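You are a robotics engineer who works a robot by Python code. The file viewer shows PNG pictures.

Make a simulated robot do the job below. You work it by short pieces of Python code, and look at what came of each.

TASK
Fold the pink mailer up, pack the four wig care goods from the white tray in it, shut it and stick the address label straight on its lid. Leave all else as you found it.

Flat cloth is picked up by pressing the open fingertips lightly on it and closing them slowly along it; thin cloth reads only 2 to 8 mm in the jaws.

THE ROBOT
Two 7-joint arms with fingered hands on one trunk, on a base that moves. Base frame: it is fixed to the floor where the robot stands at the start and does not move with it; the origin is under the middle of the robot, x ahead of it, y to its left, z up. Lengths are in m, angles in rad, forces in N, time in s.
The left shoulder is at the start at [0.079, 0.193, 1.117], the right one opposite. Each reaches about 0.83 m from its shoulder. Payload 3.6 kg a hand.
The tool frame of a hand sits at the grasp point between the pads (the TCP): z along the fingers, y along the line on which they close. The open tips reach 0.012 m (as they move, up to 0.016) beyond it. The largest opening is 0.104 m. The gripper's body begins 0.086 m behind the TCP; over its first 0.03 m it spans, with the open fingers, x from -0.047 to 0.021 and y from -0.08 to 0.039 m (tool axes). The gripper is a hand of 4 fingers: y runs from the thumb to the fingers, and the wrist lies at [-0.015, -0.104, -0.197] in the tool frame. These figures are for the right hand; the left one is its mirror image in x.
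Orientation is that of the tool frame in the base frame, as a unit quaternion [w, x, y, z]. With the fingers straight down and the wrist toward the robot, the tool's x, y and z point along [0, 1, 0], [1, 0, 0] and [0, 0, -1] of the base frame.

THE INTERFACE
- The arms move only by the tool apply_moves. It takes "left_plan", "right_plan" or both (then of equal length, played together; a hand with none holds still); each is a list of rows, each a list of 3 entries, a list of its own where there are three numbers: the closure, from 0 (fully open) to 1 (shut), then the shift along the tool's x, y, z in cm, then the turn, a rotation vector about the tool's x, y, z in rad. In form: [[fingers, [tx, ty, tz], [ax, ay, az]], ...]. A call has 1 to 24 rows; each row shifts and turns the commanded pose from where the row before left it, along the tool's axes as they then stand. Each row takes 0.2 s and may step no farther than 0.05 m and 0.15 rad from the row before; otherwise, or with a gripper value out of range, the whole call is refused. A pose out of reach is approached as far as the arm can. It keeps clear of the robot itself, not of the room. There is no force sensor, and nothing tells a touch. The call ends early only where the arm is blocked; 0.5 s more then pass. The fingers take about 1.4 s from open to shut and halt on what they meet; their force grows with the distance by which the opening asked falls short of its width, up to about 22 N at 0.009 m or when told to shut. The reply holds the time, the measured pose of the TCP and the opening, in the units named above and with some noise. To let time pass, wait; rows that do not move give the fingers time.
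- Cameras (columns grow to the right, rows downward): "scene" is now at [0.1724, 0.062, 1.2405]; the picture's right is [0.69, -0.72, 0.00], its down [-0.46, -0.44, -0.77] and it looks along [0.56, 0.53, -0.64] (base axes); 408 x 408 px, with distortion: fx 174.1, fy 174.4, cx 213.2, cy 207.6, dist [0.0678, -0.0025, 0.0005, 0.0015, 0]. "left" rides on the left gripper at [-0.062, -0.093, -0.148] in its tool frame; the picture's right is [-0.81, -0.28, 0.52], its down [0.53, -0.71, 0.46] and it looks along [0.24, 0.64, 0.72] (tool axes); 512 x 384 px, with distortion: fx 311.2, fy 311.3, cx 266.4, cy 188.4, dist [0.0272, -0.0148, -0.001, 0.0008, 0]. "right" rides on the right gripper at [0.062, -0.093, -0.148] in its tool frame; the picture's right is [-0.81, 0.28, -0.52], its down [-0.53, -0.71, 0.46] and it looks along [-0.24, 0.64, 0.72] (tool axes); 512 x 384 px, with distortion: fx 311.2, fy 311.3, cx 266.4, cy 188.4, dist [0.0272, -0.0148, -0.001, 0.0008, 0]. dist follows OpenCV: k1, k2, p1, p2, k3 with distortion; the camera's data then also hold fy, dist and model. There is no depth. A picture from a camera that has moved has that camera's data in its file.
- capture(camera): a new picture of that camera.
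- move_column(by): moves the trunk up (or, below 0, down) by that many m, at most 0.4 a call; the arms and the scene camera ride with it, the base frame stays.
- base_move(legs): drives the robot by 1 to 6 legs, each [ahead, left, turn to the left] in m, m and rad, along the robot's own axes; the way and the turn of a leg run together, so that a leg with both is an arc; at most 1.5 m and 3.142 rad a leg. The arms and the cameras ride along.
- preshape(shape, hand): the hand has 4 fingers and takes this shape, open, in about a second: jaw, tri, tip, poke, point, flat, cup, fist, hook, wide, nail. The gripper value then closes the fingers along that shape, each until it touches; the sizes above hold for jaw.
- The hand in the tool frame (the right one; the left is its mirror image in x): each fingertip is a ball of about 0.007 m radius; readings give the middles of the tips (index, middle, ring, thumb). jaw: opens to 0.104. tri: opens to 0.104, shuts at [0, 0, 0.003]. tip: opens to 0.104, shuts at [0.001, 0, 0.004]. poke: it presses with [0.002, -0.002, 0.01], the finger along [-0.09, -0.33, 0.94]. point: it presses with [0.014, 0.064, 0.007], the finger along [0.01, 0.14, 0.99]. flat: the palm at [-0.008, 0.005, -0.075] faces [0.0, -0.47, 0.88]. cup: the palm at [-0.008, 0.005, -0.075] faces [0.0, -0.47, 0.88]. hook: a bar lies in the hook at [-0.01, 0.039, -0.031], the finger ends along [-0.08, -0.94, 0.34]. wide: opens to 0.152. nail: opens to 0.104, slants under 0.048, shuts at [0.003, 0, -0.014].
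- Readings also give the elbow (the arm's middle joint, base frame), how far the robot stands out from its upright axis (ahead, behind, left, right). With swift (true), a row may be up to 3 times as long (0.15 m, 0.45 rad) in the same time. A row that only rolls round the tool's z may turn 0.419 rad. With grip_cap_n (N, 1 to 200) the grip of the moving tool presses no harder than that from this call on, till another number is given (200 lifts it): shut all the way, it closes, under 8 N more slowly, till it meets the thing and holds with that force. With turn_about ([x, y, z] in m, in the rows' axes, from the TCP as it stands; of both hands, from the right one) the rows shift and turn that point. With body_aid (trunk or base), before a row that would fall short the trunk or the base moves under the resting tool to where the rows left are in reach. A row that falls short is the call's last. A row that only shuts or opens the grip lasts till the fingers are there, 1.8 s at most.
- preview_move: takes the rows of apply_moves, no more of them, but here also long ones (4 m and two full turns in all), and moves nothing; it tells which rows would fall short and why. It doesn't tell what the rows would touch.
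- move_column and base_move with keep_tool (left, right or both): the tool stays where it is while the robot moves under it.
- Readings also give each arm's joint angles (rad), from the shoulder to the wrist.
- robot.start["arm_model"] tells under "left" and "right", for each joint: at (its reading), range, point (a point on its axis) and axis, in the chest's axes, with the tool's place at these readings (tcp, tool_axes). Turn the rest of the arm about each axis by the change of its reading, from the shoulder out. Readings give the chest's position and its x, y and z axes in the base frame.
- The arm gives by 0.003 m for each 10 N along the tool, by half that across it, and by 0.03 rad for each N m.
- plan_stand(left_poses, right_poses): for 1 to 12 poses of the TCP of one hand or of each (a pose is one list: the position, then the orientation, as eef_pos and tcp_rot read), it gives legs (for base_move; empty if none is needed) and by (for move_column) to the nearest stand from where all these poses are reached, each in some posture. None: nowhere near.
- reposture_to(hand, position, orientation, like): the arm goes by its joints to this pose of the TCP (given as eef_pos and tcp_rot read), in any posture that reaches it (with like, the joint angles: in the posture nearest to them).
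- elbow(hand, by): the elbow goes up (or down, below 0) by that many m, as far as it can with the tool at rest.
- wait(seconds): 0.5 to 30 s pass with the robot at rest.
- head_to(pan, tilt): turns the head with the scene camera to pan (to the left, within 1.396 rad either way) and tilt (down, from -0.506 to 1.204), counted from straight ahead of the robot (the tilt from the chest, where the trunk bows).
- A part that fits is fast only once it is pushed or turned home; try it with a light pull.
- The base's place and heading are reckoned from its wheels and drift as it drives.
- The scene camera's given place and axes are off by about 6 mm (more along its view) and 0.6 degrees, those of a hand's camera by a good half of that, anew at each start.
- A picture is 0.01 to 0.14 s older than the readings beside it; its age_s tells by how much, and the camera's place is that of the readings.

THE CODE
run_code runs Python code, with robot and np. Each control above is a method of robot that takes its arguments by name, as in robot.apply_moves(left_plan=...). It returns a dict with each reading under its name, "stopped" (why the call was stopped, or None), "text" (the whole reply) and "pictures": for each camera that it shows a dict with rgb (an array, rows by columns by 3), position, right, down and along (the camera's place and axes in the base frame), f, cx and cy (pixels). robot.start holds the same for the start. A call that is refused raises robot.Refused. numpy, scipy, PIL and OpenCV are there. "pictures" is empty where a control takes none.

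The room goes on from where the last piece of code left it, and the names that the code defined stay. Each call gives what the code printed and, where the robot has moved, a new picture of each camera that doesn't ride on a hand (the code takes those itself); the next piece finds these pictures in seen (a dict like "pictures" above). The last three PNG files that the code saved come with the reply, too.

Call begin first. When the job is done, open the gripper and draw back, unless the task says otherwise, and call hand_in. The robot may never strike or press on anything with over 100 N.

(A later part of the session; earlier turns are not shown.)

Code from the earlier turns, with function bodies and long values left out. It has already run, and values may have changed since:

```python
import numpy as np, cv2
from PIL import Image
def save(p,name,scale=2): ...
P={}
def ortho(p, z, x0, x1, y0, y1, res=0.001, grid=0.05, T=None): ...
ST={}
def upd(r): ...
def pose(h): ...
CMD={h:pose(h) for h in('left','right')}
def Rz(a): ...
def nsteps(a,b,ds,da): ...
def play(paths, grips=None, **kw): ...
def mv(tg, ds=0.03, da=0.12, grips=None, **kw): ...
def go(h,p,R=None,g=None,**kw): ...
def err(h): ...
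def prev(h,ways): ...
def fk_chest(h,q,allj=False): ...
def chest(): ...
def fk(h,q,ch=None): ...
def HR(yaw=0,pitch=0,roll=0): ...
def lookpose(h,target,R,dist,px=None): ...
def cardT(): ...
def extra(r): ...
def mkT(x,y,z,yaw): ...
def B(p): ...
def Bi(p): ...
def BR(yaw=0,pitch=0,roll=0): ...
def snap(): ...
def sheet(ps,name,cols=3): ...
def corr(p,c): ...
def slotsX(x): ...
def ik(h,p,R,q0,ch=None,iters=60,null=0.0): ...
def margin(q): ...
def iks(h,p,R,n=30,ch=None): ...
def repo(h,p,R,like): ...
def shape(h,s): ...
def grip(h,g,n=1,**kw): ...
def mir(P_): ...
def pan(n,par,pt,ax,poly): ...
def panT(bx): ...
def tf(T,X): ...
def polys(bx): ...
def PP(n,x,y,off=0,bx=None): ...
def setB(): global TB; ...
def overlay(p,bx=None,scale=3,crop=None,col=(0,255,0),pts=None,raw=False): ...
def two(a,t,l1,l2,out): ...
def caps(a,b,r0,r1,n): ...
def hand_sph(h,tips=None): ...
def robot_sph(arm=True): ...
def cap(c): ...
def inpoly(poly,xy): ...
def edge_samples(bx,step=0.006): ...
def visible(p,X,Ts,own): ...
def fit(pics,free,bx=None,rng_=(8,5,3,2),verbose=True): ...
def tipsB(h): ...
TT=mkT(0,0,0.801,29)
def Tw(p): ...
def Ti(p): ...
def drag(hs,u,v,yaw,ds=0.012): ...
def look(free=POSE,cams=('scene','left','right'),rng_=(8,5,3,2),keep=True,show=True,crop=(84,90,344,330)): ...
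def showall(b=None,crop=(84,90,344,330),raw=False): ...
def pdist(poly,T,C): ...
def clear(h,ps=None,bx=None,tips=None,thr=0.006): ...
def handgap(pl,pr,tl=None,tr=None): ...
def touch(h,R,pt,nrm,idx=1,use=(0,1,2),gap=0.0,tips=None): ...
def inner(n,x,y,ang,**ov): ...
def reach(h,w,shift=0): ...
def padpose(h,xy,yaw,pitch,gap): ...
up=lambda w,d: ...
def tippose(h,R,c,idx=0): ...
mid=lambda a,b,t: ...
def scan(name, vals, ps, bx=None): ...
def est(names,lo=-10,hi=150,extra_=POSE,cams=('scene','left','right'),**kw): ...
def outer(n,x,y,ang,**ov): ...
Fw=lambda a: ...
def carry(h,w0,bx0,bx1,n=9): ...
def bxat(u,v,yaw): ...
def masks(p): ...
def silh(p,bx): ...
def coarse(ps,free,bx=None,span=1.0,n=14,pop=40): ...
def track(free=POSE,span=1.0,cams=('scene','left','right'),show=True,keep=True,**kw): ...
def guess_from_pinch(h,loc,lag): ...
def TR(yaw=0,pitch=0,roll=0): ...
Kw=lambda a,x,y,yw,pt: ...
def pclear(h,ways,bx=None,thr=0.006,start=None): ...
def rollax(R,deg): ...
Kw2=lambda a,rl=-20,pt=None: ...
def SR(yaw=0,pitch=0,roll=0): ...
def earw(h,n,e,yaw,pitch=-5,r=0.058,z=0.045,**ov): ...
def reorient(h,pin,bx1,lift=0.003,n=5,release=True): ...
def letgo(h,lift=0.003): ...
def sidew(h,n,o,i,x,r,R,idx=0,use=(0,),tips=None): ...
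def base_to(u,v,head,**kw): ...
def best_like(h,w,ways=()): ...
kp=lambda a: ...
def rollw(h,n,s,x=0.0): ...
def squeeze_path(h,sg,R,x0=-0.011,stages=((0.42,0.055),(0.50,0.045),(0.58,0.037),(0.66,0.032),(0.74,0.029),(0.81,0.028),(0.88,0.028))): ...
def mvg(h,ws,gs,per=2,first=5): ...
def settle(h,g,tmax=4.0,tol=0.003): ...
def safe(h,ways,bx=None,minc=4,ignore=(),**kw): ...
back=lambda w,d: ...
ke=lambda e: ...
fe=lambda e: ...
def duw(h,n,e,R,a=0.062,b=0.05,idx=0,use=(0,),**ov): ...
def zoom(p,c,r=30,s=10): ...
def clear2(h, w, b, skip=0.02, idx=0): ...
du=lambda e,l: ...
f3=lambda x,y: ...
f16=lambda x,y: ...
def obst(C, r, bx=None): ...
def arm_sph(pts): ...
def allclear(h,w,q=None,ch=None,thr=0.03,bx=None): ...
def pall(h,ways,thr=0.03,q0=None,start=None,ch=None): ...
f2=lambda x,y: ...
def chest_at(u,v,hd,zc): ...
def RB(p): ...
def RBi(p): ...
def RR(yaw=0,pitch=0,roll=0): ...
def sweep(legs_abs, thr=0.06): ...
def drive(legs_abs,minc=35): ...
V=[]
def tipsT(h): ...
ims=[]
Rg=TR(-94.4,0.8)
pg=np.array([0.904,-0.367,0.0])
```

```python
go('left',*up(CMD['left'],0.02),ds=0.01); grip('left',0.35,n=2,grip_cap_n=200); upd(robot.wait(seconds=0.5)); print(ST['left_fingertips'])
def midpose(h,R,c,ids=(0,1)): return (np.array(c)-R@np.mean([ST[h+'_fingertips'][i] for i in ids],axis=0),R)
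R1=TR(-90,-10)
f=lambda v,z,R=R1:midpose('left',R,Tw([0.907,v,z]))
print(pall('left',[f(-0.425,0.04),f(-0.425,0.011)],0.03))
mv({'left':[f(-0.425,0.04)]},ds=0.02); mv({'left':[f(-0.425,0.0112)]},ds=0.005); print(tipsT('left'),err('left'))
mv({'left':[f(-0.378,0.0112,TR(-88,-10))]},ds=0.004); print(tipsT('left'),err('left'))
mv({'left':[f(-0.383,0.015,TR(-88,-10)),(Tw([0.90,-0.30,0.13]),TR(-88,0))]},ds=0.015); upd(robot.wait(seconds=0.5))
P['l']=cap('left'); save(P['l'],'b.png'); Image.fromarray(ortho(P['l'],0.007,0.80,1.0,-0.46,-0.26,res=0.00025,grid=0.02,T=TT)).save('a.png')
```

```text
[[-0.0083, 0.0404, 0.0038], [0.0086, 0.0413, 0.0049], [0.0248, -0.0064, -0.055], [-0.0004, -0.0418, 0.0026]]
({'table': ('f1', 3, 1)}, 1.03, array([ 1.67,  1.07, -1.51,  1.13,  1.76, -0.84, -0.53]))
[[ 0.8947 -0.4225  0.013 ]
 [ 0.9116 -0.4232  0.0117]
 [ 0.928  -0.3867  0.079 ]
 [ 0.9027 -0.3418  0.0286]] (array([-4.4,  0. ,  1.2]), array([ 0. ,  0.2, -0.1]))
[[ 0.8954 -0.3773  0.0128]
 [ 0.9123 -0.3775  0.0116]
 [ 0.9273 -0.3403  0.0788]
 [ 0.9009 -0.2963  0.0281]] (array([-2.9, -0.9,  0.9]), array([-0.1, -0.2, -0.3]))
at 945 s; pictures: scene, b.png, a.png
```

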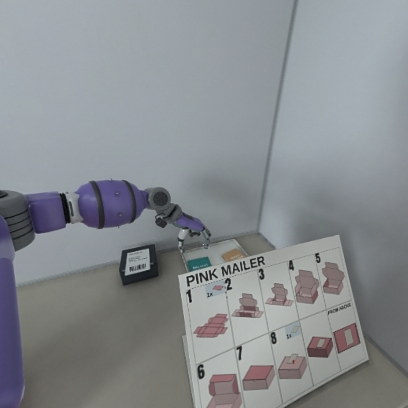

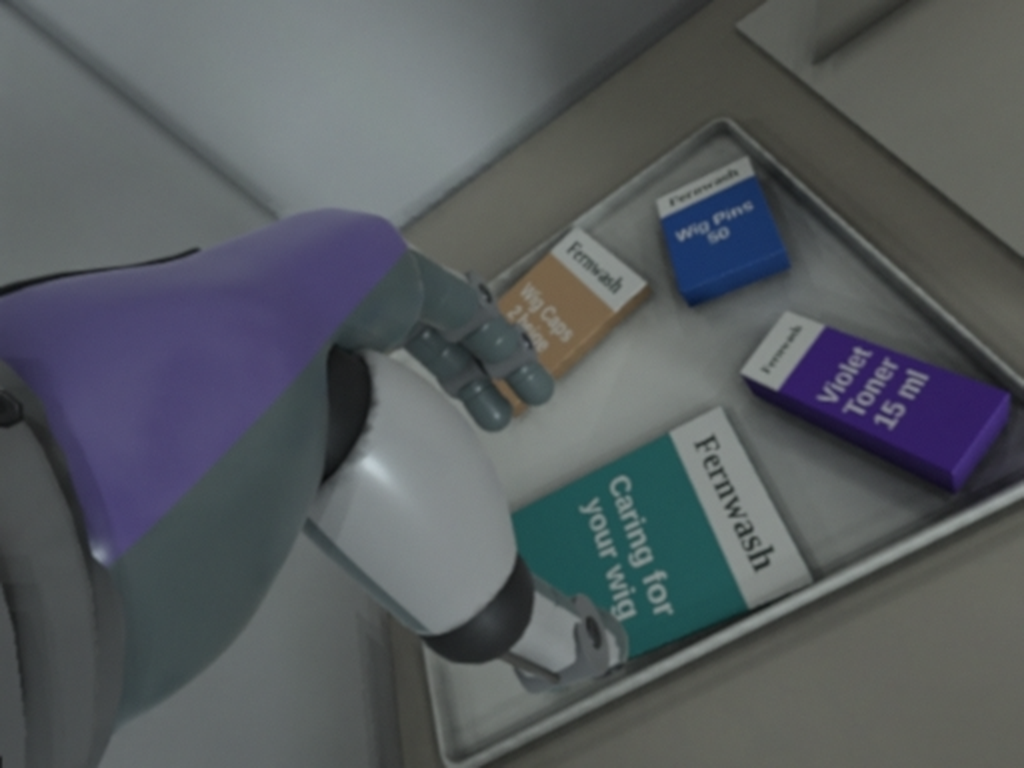

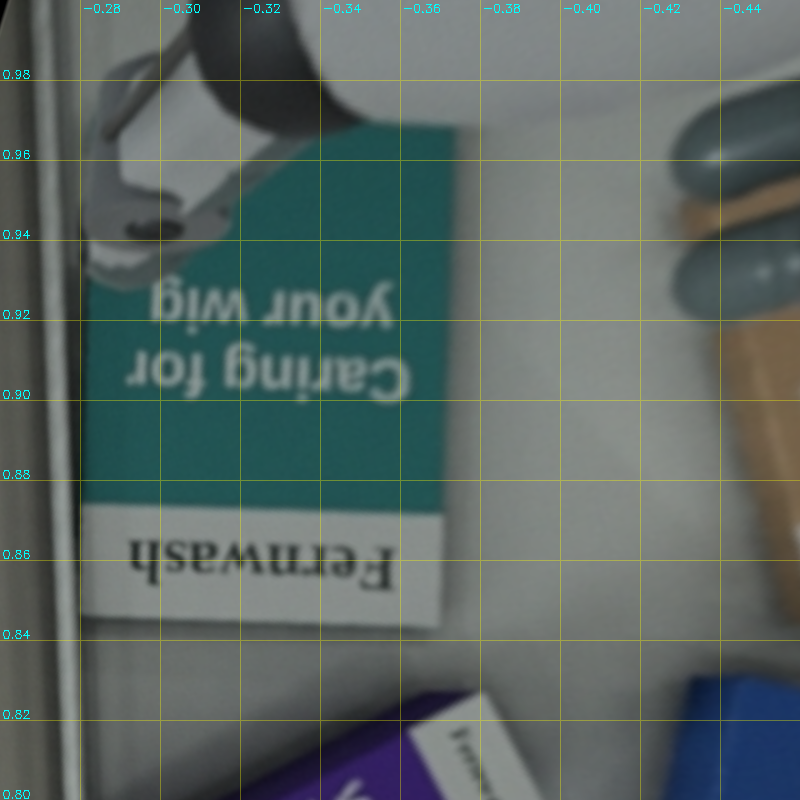

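```python
shape('left','nail'); grip('left',0.68,n=3); upd(robot.wait(seconds=0.8)); print(ST['left_fingertips'],ST['left_width'])
TN=np.array(ST['left_fingertips'])
nl=lambda v,z,pt,u=0.909:(Tw([u,v,z])-TR(-88,pt)@TN[0],TR(-88,pt))
print(pall('left',[nl(-0.388,0.04,-9),nl(-0.388,0.012,-9)],0.03))
mv({'left':[nl(-0.388,0.03,-9)]},ds=0.02)
for z in(0.017,0.015,0.013,0.0115,0.010):
    mv({'left':[nl(-0.388,z,-9)]},ds=0.004); upd(robot.wait(seconds=0.5)); t=tipsT('left'); print(z,err('left')[0],t[0],t[3],ST['left_fingertips'][0])
    if t[0,2]-z>0.0022: break
P['l']=cap('left'); save(P['l'],'a.png')
```

```text
[[-0.0018, 0.0228, -0.0146], [0.0086, -0.0024, -0.0467], [0.0248, -0.0064, -0.055], [-0.0018, -0.0258, -0.0152]] 0.0337
({'table': ('f0', 5, 1)}, 0.94, array([ 1.58,  1.13, -1.45,  1.19,  1.75, -0.77, -0.52]))
0.017 [-3.4 -1.   1.2] [ 0.9055 -0.3872  0.0182] [ 0.904  -0.3394  0.0264] [-0.0018, 0.0228, -0.0146]
0.015 [-4.2 -0.9  0.8] [ 0.9049 -0.3868  0.0158] [ 0.9034 -0.3389  0.0239] [-0.0018, 0.0228, -0.0146]
0.013 [-2.8  0.1  0.7] [ 0.9066 -0.3866  0.0137] [ 0.9051 -0.3387  0.0218] [-0.0018, 0.0228, -0.0146]
0.0115 [-2.7  0.1  0.6] [ 0.9067 -0.3866  0.0121] [ 0.9052 -0.3387  0.0202] [-0.0018, 0.0228, -0.0146]
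0.01 [-3.6  0.2  1.9] [ 0.9059 -0.3861  0.0119] [ 0.9044 -0.3382  0.02  ] [-0.0018, 0.0228, -0.0146]
at 956 s; pictures: scene, a.png
```

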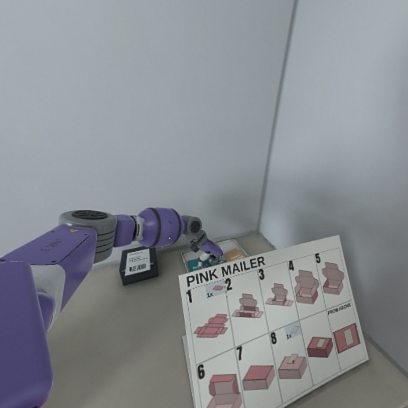

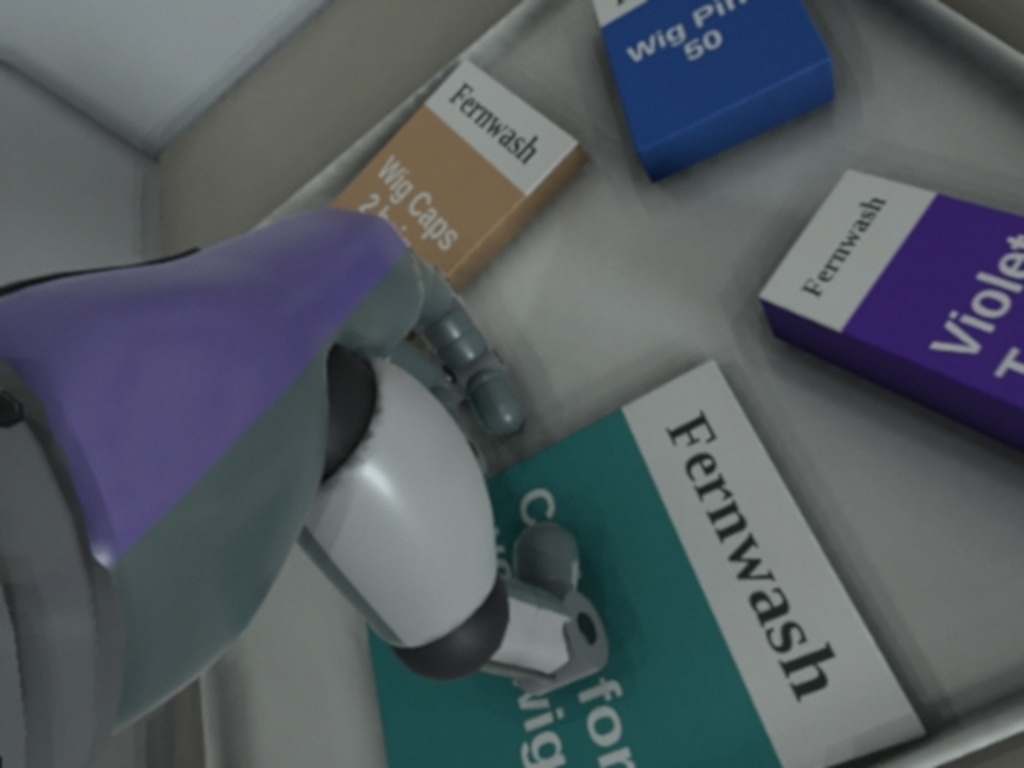

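```python
ims=[]
for v in(-0.378,-0.373,-0.369):
    mv({'left':[nl(v,0.0106,-9)]},ds=0.002); upd(robot.wait(seconds=0.5)); t=tipsT('left'); print(v,err('left')[0],t[0],ST['left_fingertips'][0])
    p=cap('left'); ims.append(p)
Image.fromarray(np.hstack([zoom(p,(255,215),33,8) for p in ims])).save('a.png')
Image.fromarray(np.hstack([ortho(p,0.007,0.80,0.96,-0.42,-0.26,res=0.0003,grid=0.02,T=TT) for p in ims])).save('b.png')
```

```text
-0.378 [-4.2 -0.6  1.6] [ 0.9051 -0.3777  0.0118] [-0.0018, 0.0241, -0.0144]
-0.373 [-3.5  0.9  1.1] [ 0.9064 -0.3718  0.0114] [-0.0018, 0.0241, -0.0144]
-0.369 [-4.3 -0.3  2.3] [ 0.9051 -0.3684  0.0126] [-0.0018, 0.0241, -0.0144]
at 961 s; pictures: scene, a.png, b.png
```

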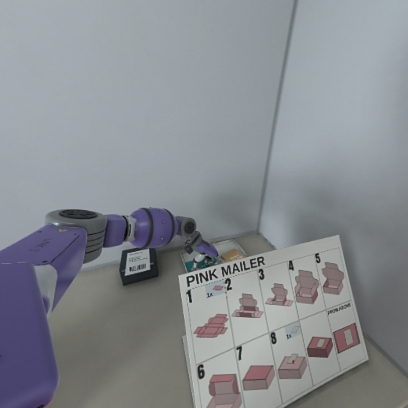

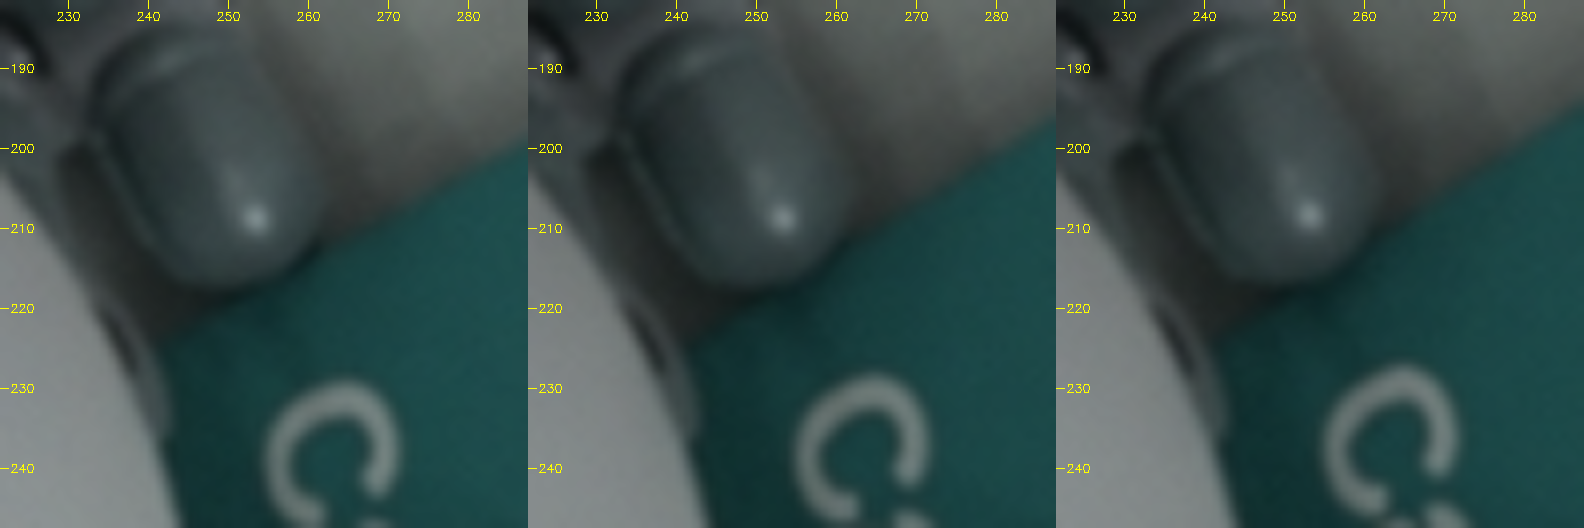

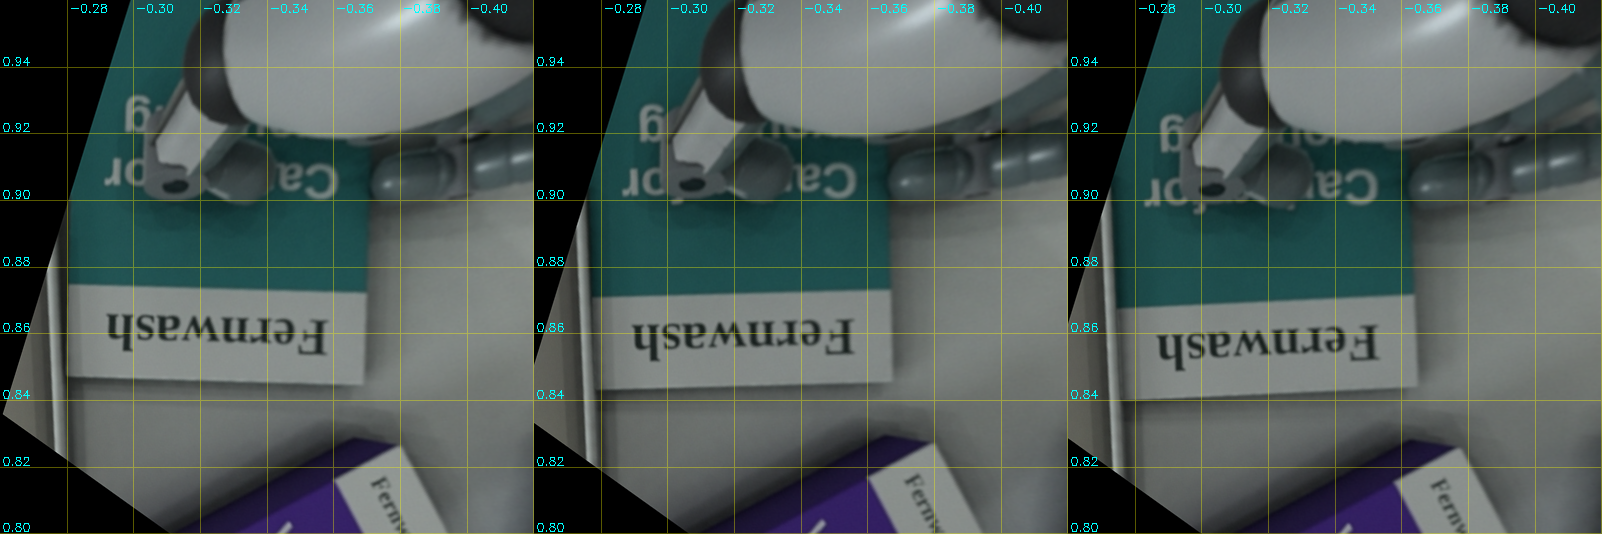

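```python
ims=[]
for v,z,pt in((-0.367,0.0135,-10),(-0.3655,0.017,-11),(-0.364,0.022,-12)):
    mv({'left':[nl(v,z,pt)]},ds=0.0015); upd(robot.wait(seconds=0.5)); t=tipsT('left'); print(v,err('left')[0],t[0],ST['left_fingertips'][0])
    p=cap('left'); ims.append(p)
Image.fromarray(np.hstack([zoom(p,(255,215),33,8) for p in ims])).save('a.png')
Image.fromarray(np.hstack([ortho(p,0.007,0.80,0.96,-0.42,-0.26,res=0.0003,grid=0.02,T=TT) for p in ims])).save('b.png')
```

```text
-0.367 [-3.2  1.1 -0.5] [ 0.9071 -0.3654  0.0104] [-0.0013, 0.0242, -0.0122]
-0.3655 [-3.4  2.5 -0.3] [ 0.9076 -0.3626  0.0141] [-0.0013, 0.0242, -0.0122]
-0.364 [-4.5  0.5  0.2] [ 0.9058 -0.3622  0.0195] [-0.0013, 0.0242, -0.0122]
at 966 s; pictures: scene, a.png, b.png
```

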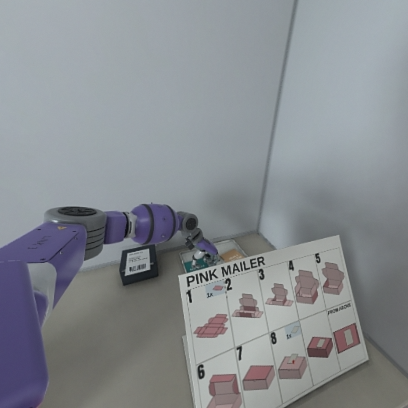

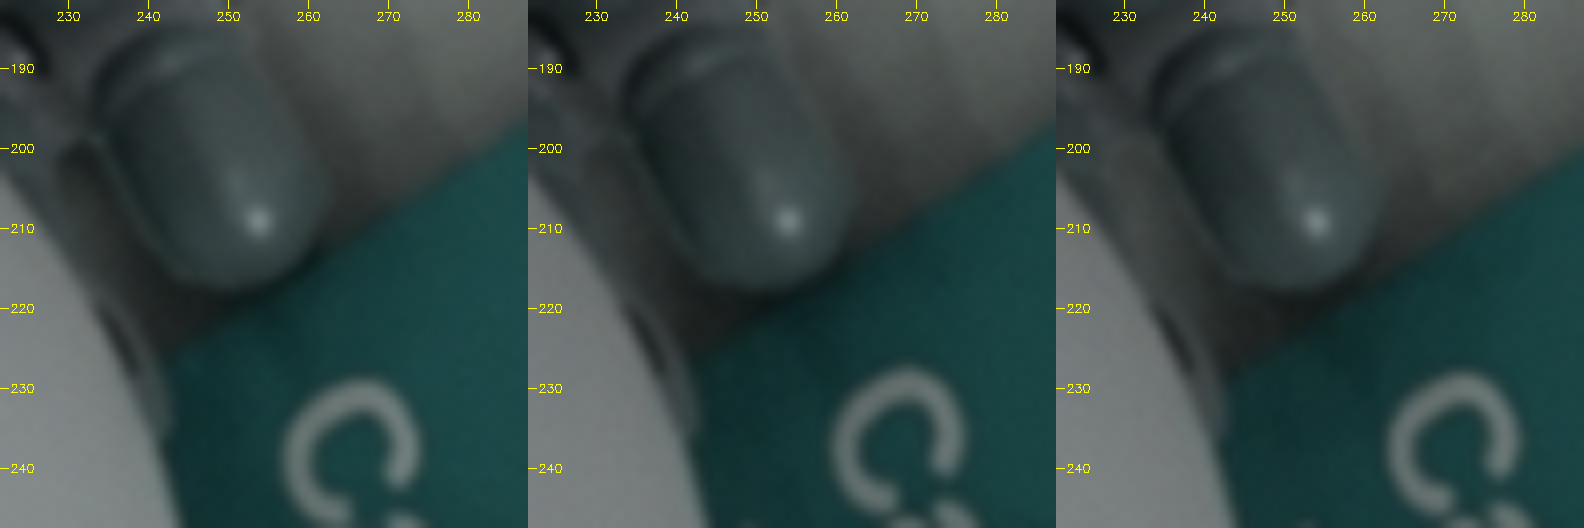

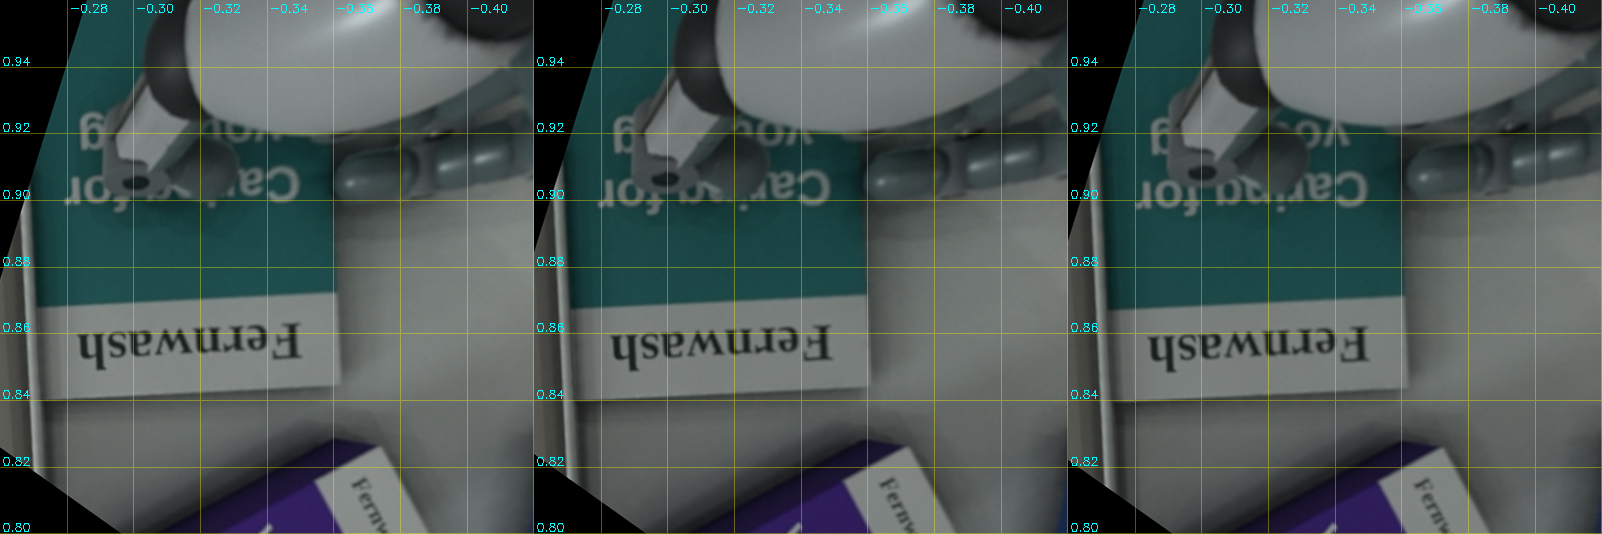

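```python
go('left',*up(CMD['left'],0.03),ds=0.01)
ways=[(Tw([0.86,-0.30,0.20]),TR(-85,0)),(Tw([0.78,-0.28,0.36]),TR(-85,5)),(RB([0.40,0.04,1.17]),RR(-60,10))]
print([reach('left',w) for w in ways],pall('left',ways,0.05),prev('left',ways)[:150],np.round(Ti(ways[-1][0]),2))
tipc=ways[-1][0]+ways[-1][1]@[0,0.0,-0.01]
xl=ways[-1][1][:,0]
for yw,pt,rl in((30,40,0),(45,45,0),(20,55,0),(60,50,0),(10,45,-20),(0,45,-30)):
    R=RR(yw,pt,rl); p,c,dw=lookpose('right',tipc,R,0.11,px=(110,140)); w=(p,R)
    print(yw,pt,rl,np.round(RBi(p),2),reach('right',w),round(float(abs(dw@xl)),2),handgap(ways[-1],w),allclear('right',w,thr=0.04))
```

```text
[0.412, 0.362, 0.321] ({}, 0.26, array([ 2.13,  0.89, -1.04,  2.22,  1.7 , -1.23,  0.38])) every row is in reach
left fingertips at the last pose, as now bent (base frame): [[0.626, -0.139, 1.188], [0.639, -0.107, 1.217], [0.656, -0.103, 1.2 [ 0.5  -0.41  0.37]
30 40 0 [ 0.5  -0.    1.16] 0.274 0.94 ('f0', 'palm', 7) {}
45 45 0 [0.51 0.03 1.16] 0.306 0.87 ('f0', 'palm', 10) {}
20 55 0 [ 0.49 -0.02  1.17] 0.238 1.0 ('f0', 'palm', 8) {}
60 50 0 [0.51 0.06 1.17] 0.348 0.73 ('f0', 'palm', 16) {}
10 45 -20 [ 0.46 -0.05  1.18] 0.244 0.89 ('f0', 'palm', 9) {}
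0 45 -30 [ 0.43 -0.06  1.2 ] 0.277 0.72 ('palm', 'palm', 7) {}
at 967 s; pictures: scene
```

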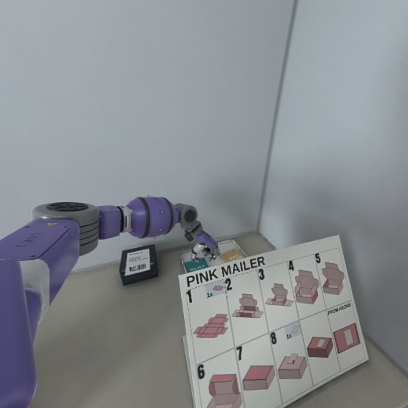

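```python
ways[-1]=(RB([0.38,0.07,1.15]),RR(-60,0)); tipc=ways[-1][0]+ways[-1][1]@[0,0.0,-0.01]; xl=ways[-1][1][:,0]
R=RR(45,42); p,c,dw=lookpose('right',tipc,R,0.14,px=(80,150)); wr=(p,R)
wr1=(RB([0.28,-0.30,1.08]),RR(55,20)); wr2=(wr[0]+RR(0)@np.zeros(3)+Rz(29-63)@[-0.02,-0.10,0.0],R)
print(reach('right',wr),abs(dw@xl),handgap(ways[-1],wr),handgap(ways[-1],wr2),pall('right',[wr1,wr2,wr],0.05),prev('right',[wr1,wr2,wr])[:150],pall('left',ways,0.05))
safe('left',ways); safe('right',[wr1,wr2,wr],ignore=('card',)); upd(robot.wait(seconds=0.8))
P['r']=cap('right'); save(P['r'],'a.png'); 
pl,Rl=pose('left'); T=np.eye(4); T[:3,0]=-Rl[:,2]; T[:3,1]=-Rl[:,1]; T[:3,2]=np.cross(T[:3,0],T[:3,1]); T[:3,3]=pl
Image.fromarray(ortho(P['r'],0,-0.015,0.06,-0.06,0.06,res=0.0001,grid=0.01,T=T)).save('b.png'); print(T[:3,2]@dw,ST['left_fingertips'])
```

```text
0.283 0.8201296499224454 ('f0', 'th', 24) ('f0', 'f0', 82) ({'ikfail': (1, 0.004)}, 0.01, array([-0.87,  2.26,  1.51,  2.36,  0.46, -0.71,  1.38])) every row is in reach
right fingertips at the last pose, as now bent (base frame): [[0.732, -0.159, 1.192], [0.737, -0.175, 1.192], [0.738, -0.192, 1. ({}, 0.26, array([ 2.14,  0.9 , -1.05,  2.23,  1.78, -1.39,  0.37]))
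-0.8207945312990693 [[-0.0013, 0.0242, -0.0122], [0.0086, -0.0024, -0.0467], [0.0248, -0.0064, -0.055], [-0.0018, -0.0258, -0.0152]]
at 978 s; pictures: scene, a.png, b.png
```

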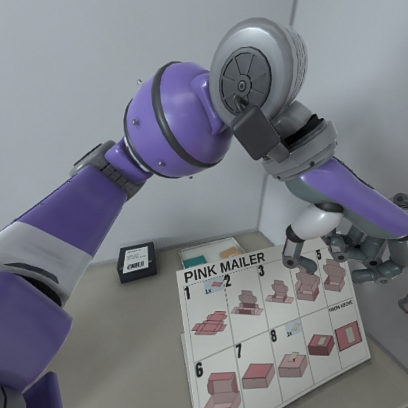

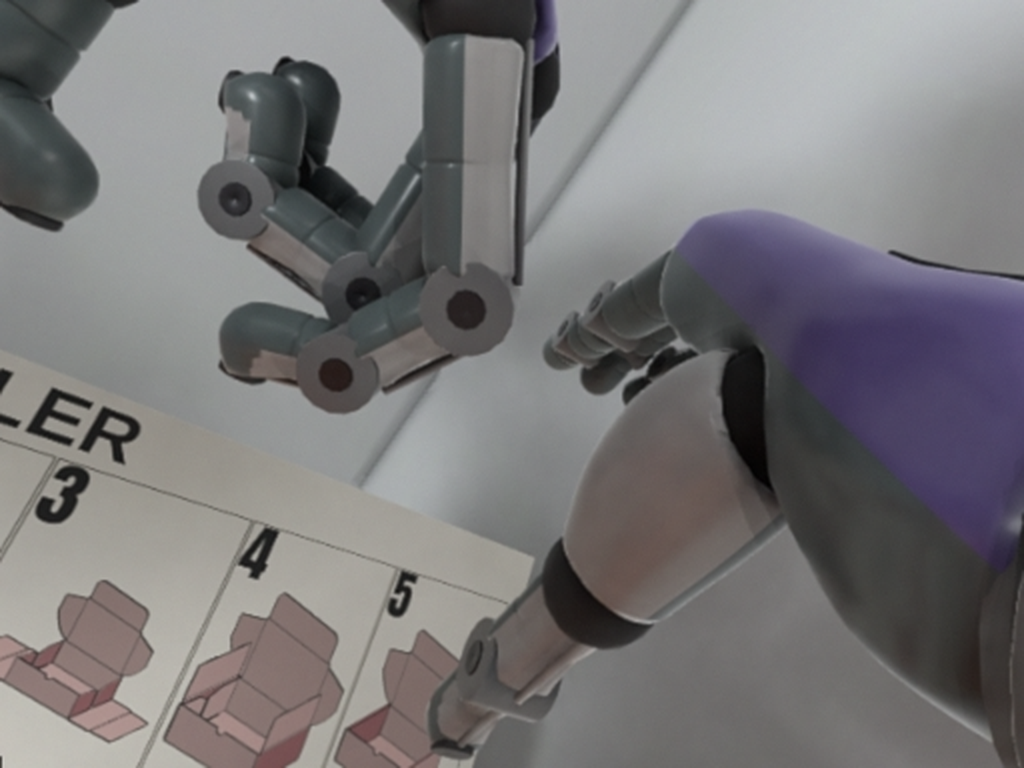

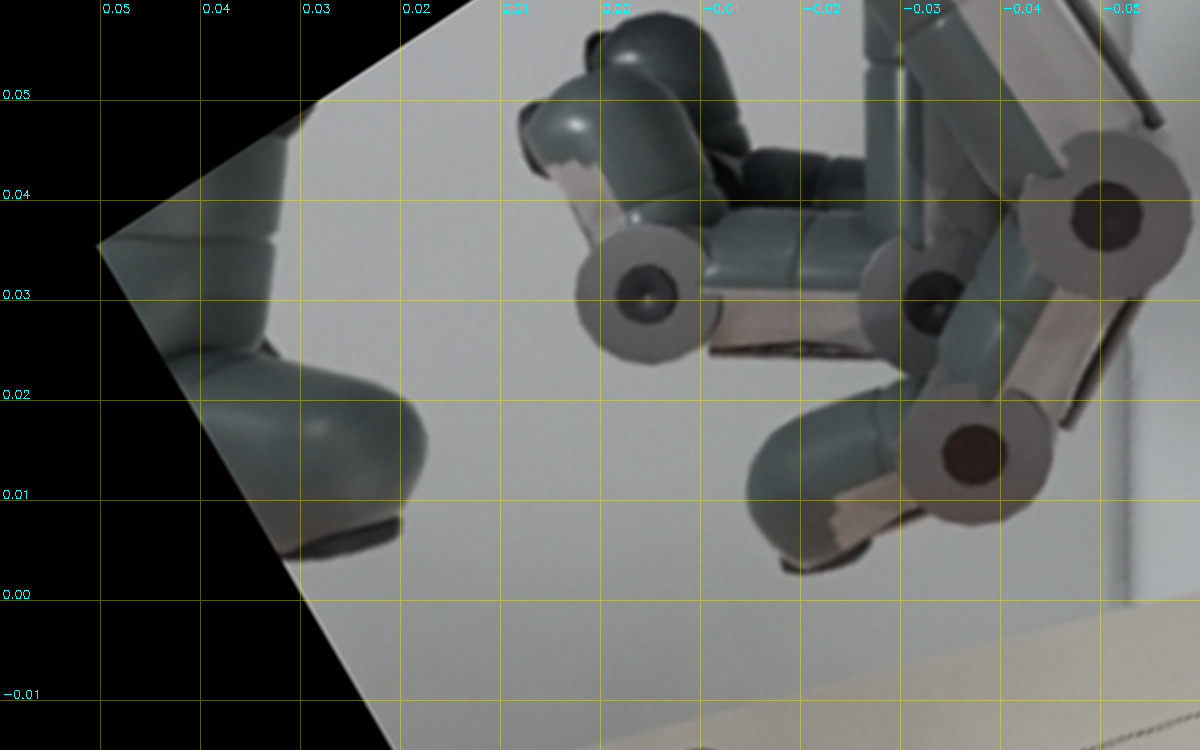

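```python
safe('right',[wr2,wr1,(RB([0.14,-0.34,0.92]),RR(60,10))],ignore=('card',)); print(ST['right_joint angles'])
ways=[(Tw([0.78,-0.28,0.36]),TR(-85,5)),(Tw([0.86,-0.30,0.20]),TR(-85,0)),(Tw([0.90,-0.30,0.11]),TR(-88,0))]
print(pall('left',ways,0.05)); safe('left',ways)
NT={}
for g in(0.25,0.3,0.34,0.38,0.42,0.46,0.5,0.55,0.6):
    grip('left',g,n=2); upd(robot.wait(seconds=0.5)); NT[g]=np.array(ST['left_fingertips']); print(g,NT[g][0],NT[g][3])
P['l']=cap('left'); Image.fromarray(ortho(P['l'],0.007,0.80,1.0,-0.46,-0.26,res=0.00025,grid=0.02,T=TT)).save('a.png')
```

```text
[-0.532, 0.379, 1.267, 2.358, 1.963, -1.684, -1.255]
({}, 0.26, array([ 1.79,  1.53, -1.52,  1.61,  1.86, -0.77, -0.51]))
0.25 [0.0003 0.0457 0.0039] [-0.0001 -0.0478  0.0029]
0.3 [-0.0001  0.0439  0.0038] [ 0.0001 -0.0438  0.0032]
0.34 [0.0002 0.0409 0.0018] [ 0.0027 -0.0419  0.0013]
0.38 [-0.0004  0.0397 -0.0013] [-0.0001 -0.0397 -0.0018]
0.42 [-0.0001  0.0375 -0.0047] [-0.0014 -0.0385 -0.0052]
0.46 [-0.0002  0.0351 -0.0086] [-0.0013 -0.0359 -0.0078]
0.5 [-0.0011  0.0327 -0.0111] [-0.0004 -0.0348 -0.0124]
0.55 [-0.0017  0.0299 -0.0152] [-0.0003 -0.0309 -0.0151]
0.6 [-0.0012  0.0269 -0.0139] [-0.0008 -0.0292 -0.015 ]
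at 1002 s; pictures: scene, a.png
```

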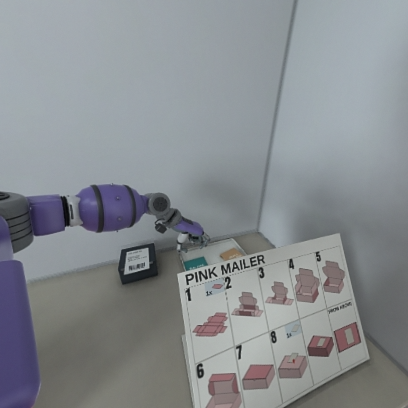

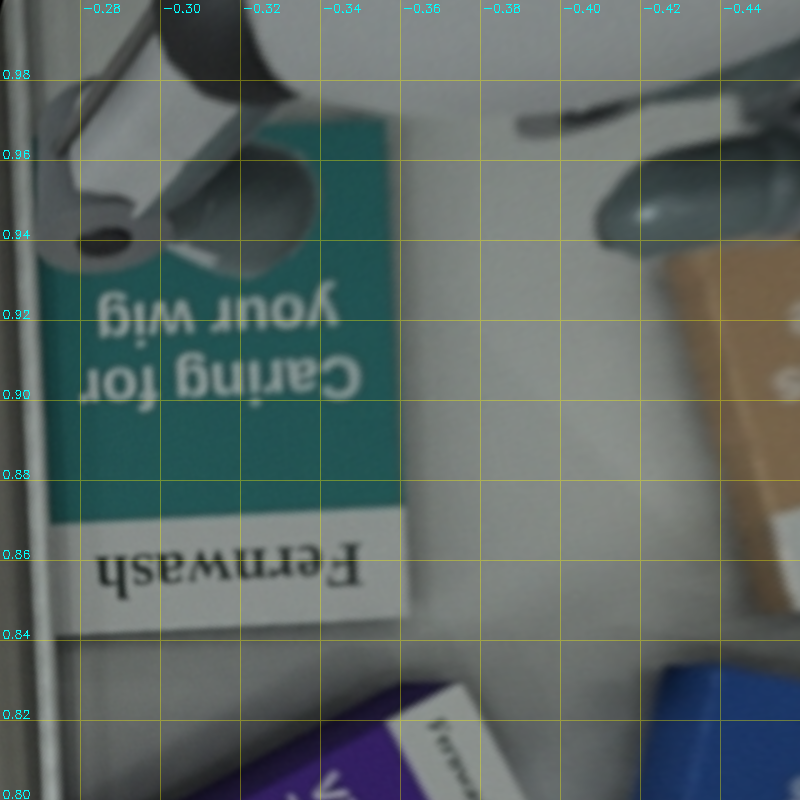

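```python
def tipg(g,i=0):
    s=1 if i==0 else -1
    return np.array([-0.0005,s*np.interp(g,[0,0.3,0.55,0.8,1.0],[0.0585,0.0439,0.0302,0.0172,0.006]),np.interp(g,[0,0.3,0.55,0.8,1.0],[0.003,0.0038,-0.0148,-0.014,-0.0137])])
def ng(v,z,pt,g,u=0.910,yw=-87.5,i=0): return (Tw([u,v,z])-TR(yw,pt)@tipg(g,i),TR(yw,pt))
grip('left',0.3,n=3); upd(robot.wait(seconds=0.5))
mv({'left':[ng(-0.373,0.03,-9,0.3)]},ds=0.02); mv({'left':[ng(-0.373,0.013,-9,0.3)]},ds=0.005); mv({'left':[ng(-0.372,0.0103,-9,0.3)]},ds=0.002); print(tipsT('left')[[0,3]],err('left')[0])
mv({'left':[ng(-0.3635,0.0103,-9,0.3)]},ds=0.002); print(tipsT('left')[[0,3]],err('left')[0]); ims=[cap('left')]
gs=np.linspace(0.3,0.55,8)[1:]; vs=np.linspace(-0.3635,-0.353,8)[1:]; zs=[0.0108,0.0116,0.0126,0.014,0.016,0.018,0.020]
play({'left':[ng(v,z,-9,g) for v,z,g in zip(vs,zs,gs)]},{'left':list(gs)}); upd(robot.wait(seconds=0.5)); print(tipsT('left')[[0,3]],err('left')[0]); ims.append(cap('left'))
save(ims[1],'a.png')
Image.fromarray(np.hstack([ortho(p,0.007,0.80,0.96,-0.42,-0.24,res=0.00025,grid=0.02,T=TT) for p in ims])).save('b.png')
```

```text
[[ 0.9078 -0.3689  0.0111]
 [ 0.9042 -0.2821  0.027 ]] [-3.7  1.5  2.2]
[[ 0.9075 -0.3618  0.0097]
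 [ 0.9039 -0.2749  0.0254]] [-3.3  0.1  0.7]
[[ 0.9086 -0.359   0.012 ]
 [ 0.905  -0.2882  0.0218]] [-1.5 -2.6  9.8]
at 1025 s; pictures: scene, a.png, b.png
```

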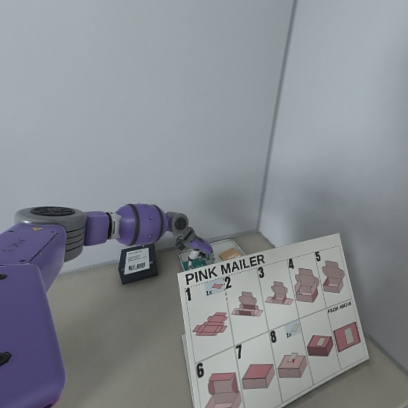

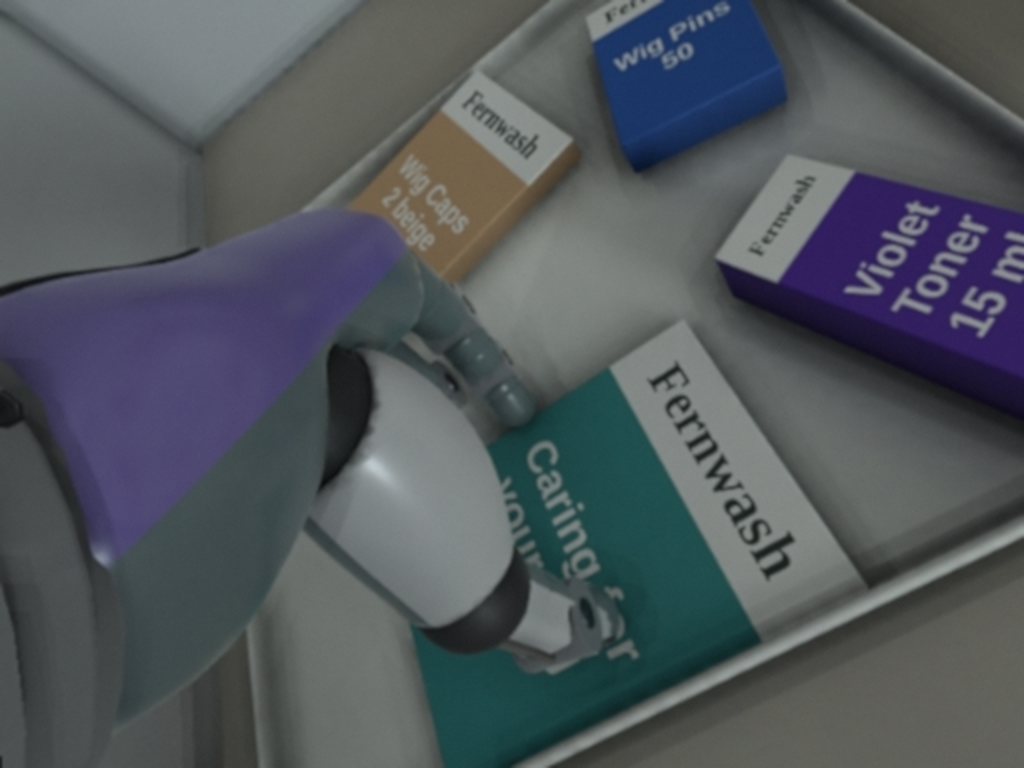

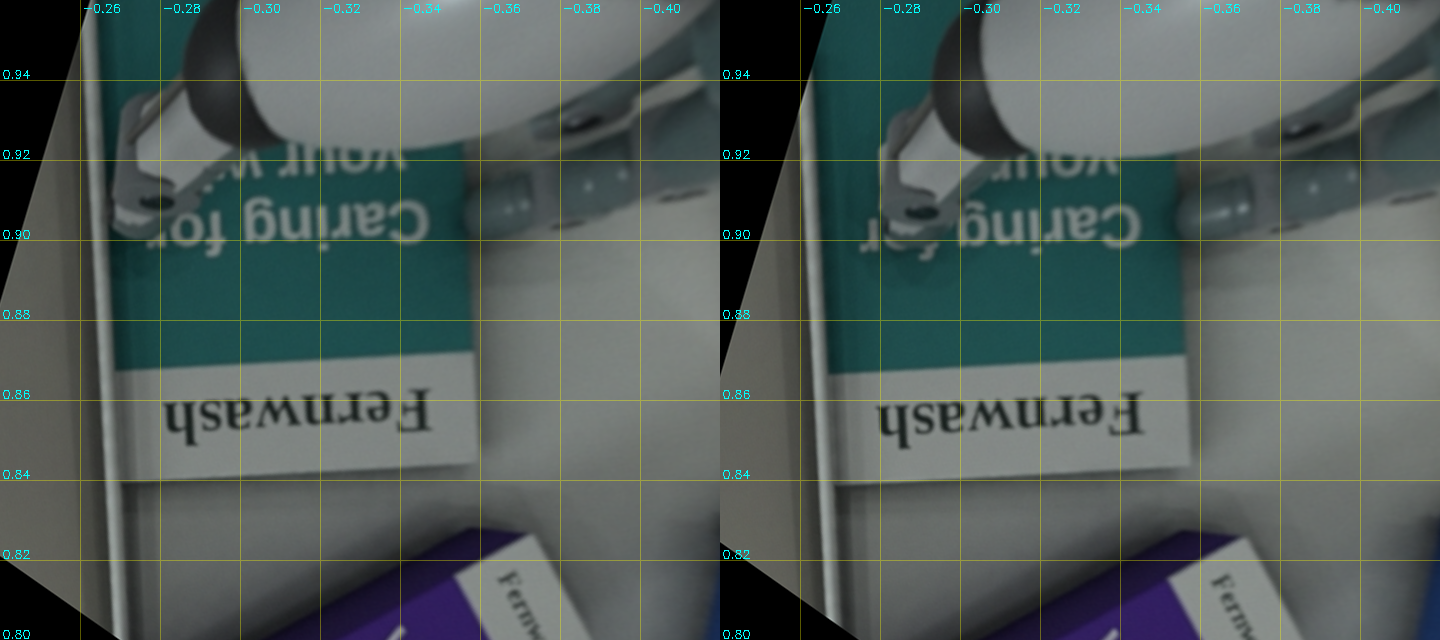

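```python
ims=[]
for k in range(4):
    go('left',CMD['left'][0]+TT[:3,:3]@[0,0.0005,0.0025],ds=0.002); upd(robot.wait(seconds=0.5)); print(tipsT('left')[[0,3]].ravel(),err('left')[0],ST['left_fingertips'][0]); ims.append(cap('left'))
Image.fromarray(np.hstack([zoom(p,(262,210),40,5) for p in ims])).save('a.png'); save(ims[-1],'b.png')
```

```text
[ 0.9091 -0.359   0.0124  0.905  -0.2876  0.0222] [-1.5 -2.5  7.6] [0.001, 0.0379, 0.0028]
[ 0.9062 -0.3601  0.0124  0.904  -0.2867  0.0231] [-2.7 -2.7  5.8] [-0.0008, 0.04, 0.0031]
[ 0.9084 -0.3575  0.0125  0.9062 -0.2842  0.0237] [-1.7  0.2  3.7] [-0.0008, 0.04, 0.0031]
[ 0.9105 -0.3534  0.0137  0.9075 -0.2831  0.025 ] [-0.9  1.3  2.2] [0.0001, 0.0371, 0.003]
at 1032 s; pictures: scene, a.png, b.png
```

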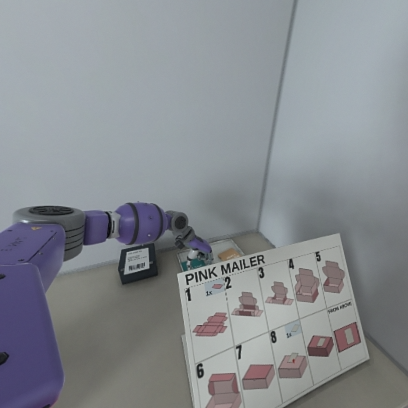

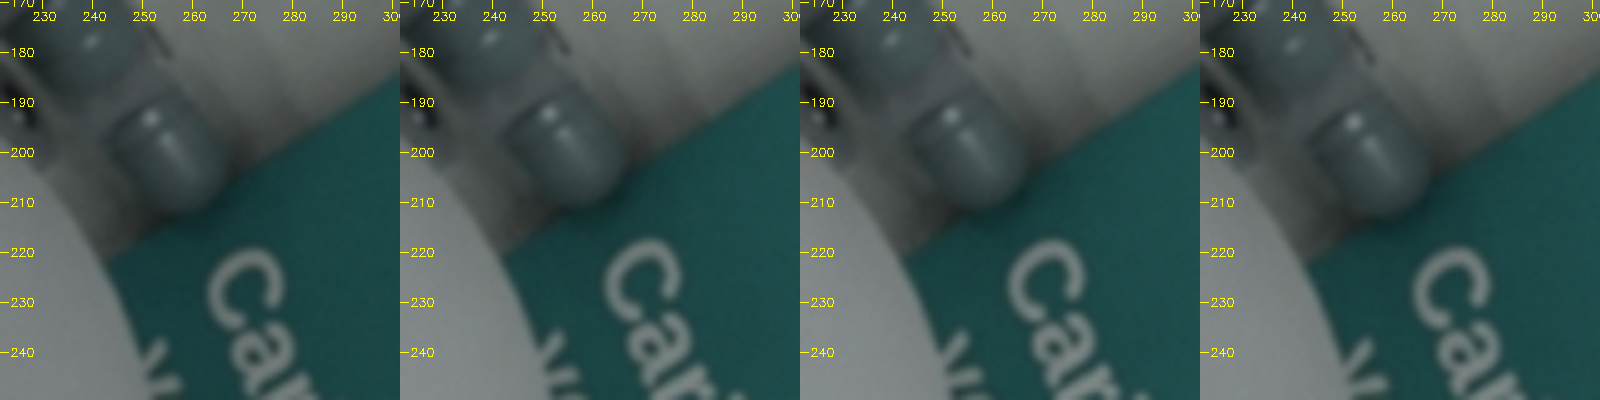

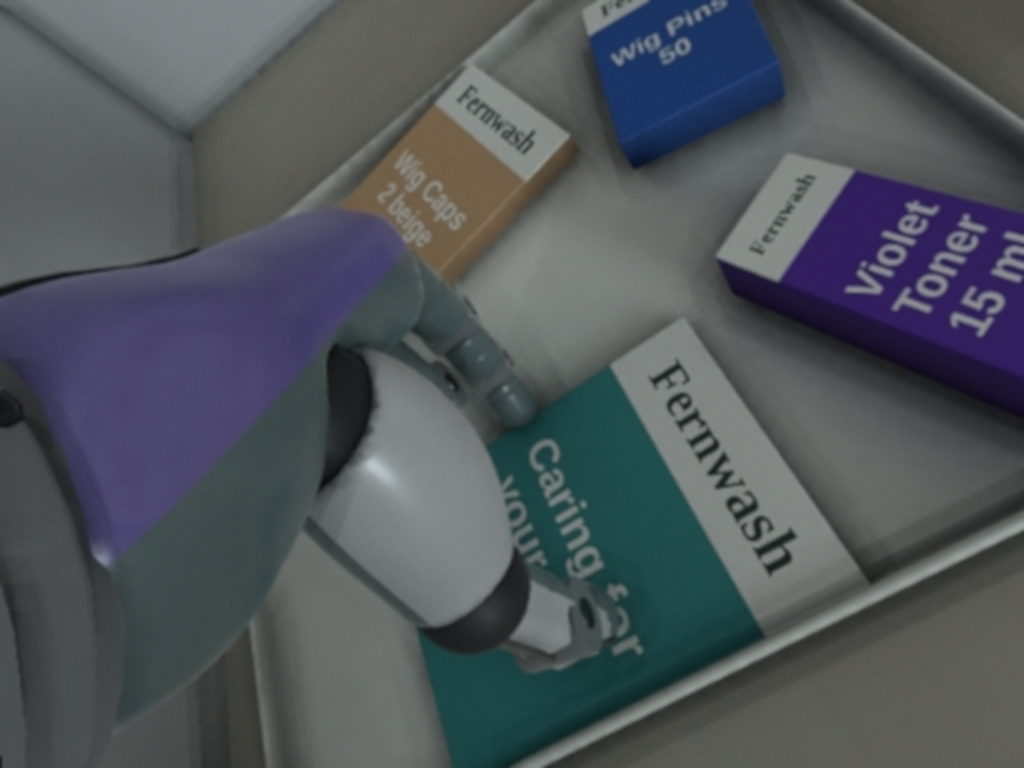

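```python
ims=[]
for k in range(4):
    go('left',CMD['left'][0]+TT[:3,:3]@[0,0.001,0.002],ds=0.002); upd(robot.wait(seconds=0.5)); print(tipsT('left')[[0,3]].ravel(),err('left')[0],ST['left_fingertips'][0]); ims.append(cap('left'))
Image.fromarray(np.hstack([zoom(p,(262,210),40,5) for p in ims])).save('a.png'); save(ims[-1],'b.png')
```

```text
[ 0.9074 -0.3461  0.016   0.9042 -0.2873  0.0264] [-2.6 -0.   1.7] [-0.0006, 0.0303, 0.0032]
[ 0.9061 -0.3283  0.0219  0.9047 -0.3033  0.0274] [-2.5  0.9  0.3] [-0.0018, 0.0136, 0.0004]
[ 0.9077 -0.3432  0.0368  0.9058 -0.2869  0.0449] [-1.9  0.8  1.3] [-0.0013, 0.0271, -0.0138]
[ 0.9065 -0.3454  0.0366  0.9048 -0.2841  0.0458] [-3.1  0.2 -0.4] [-0.0013, 0.0304, -0.0139]
at 1040 s; pictures: scene, a.png, b.png
```

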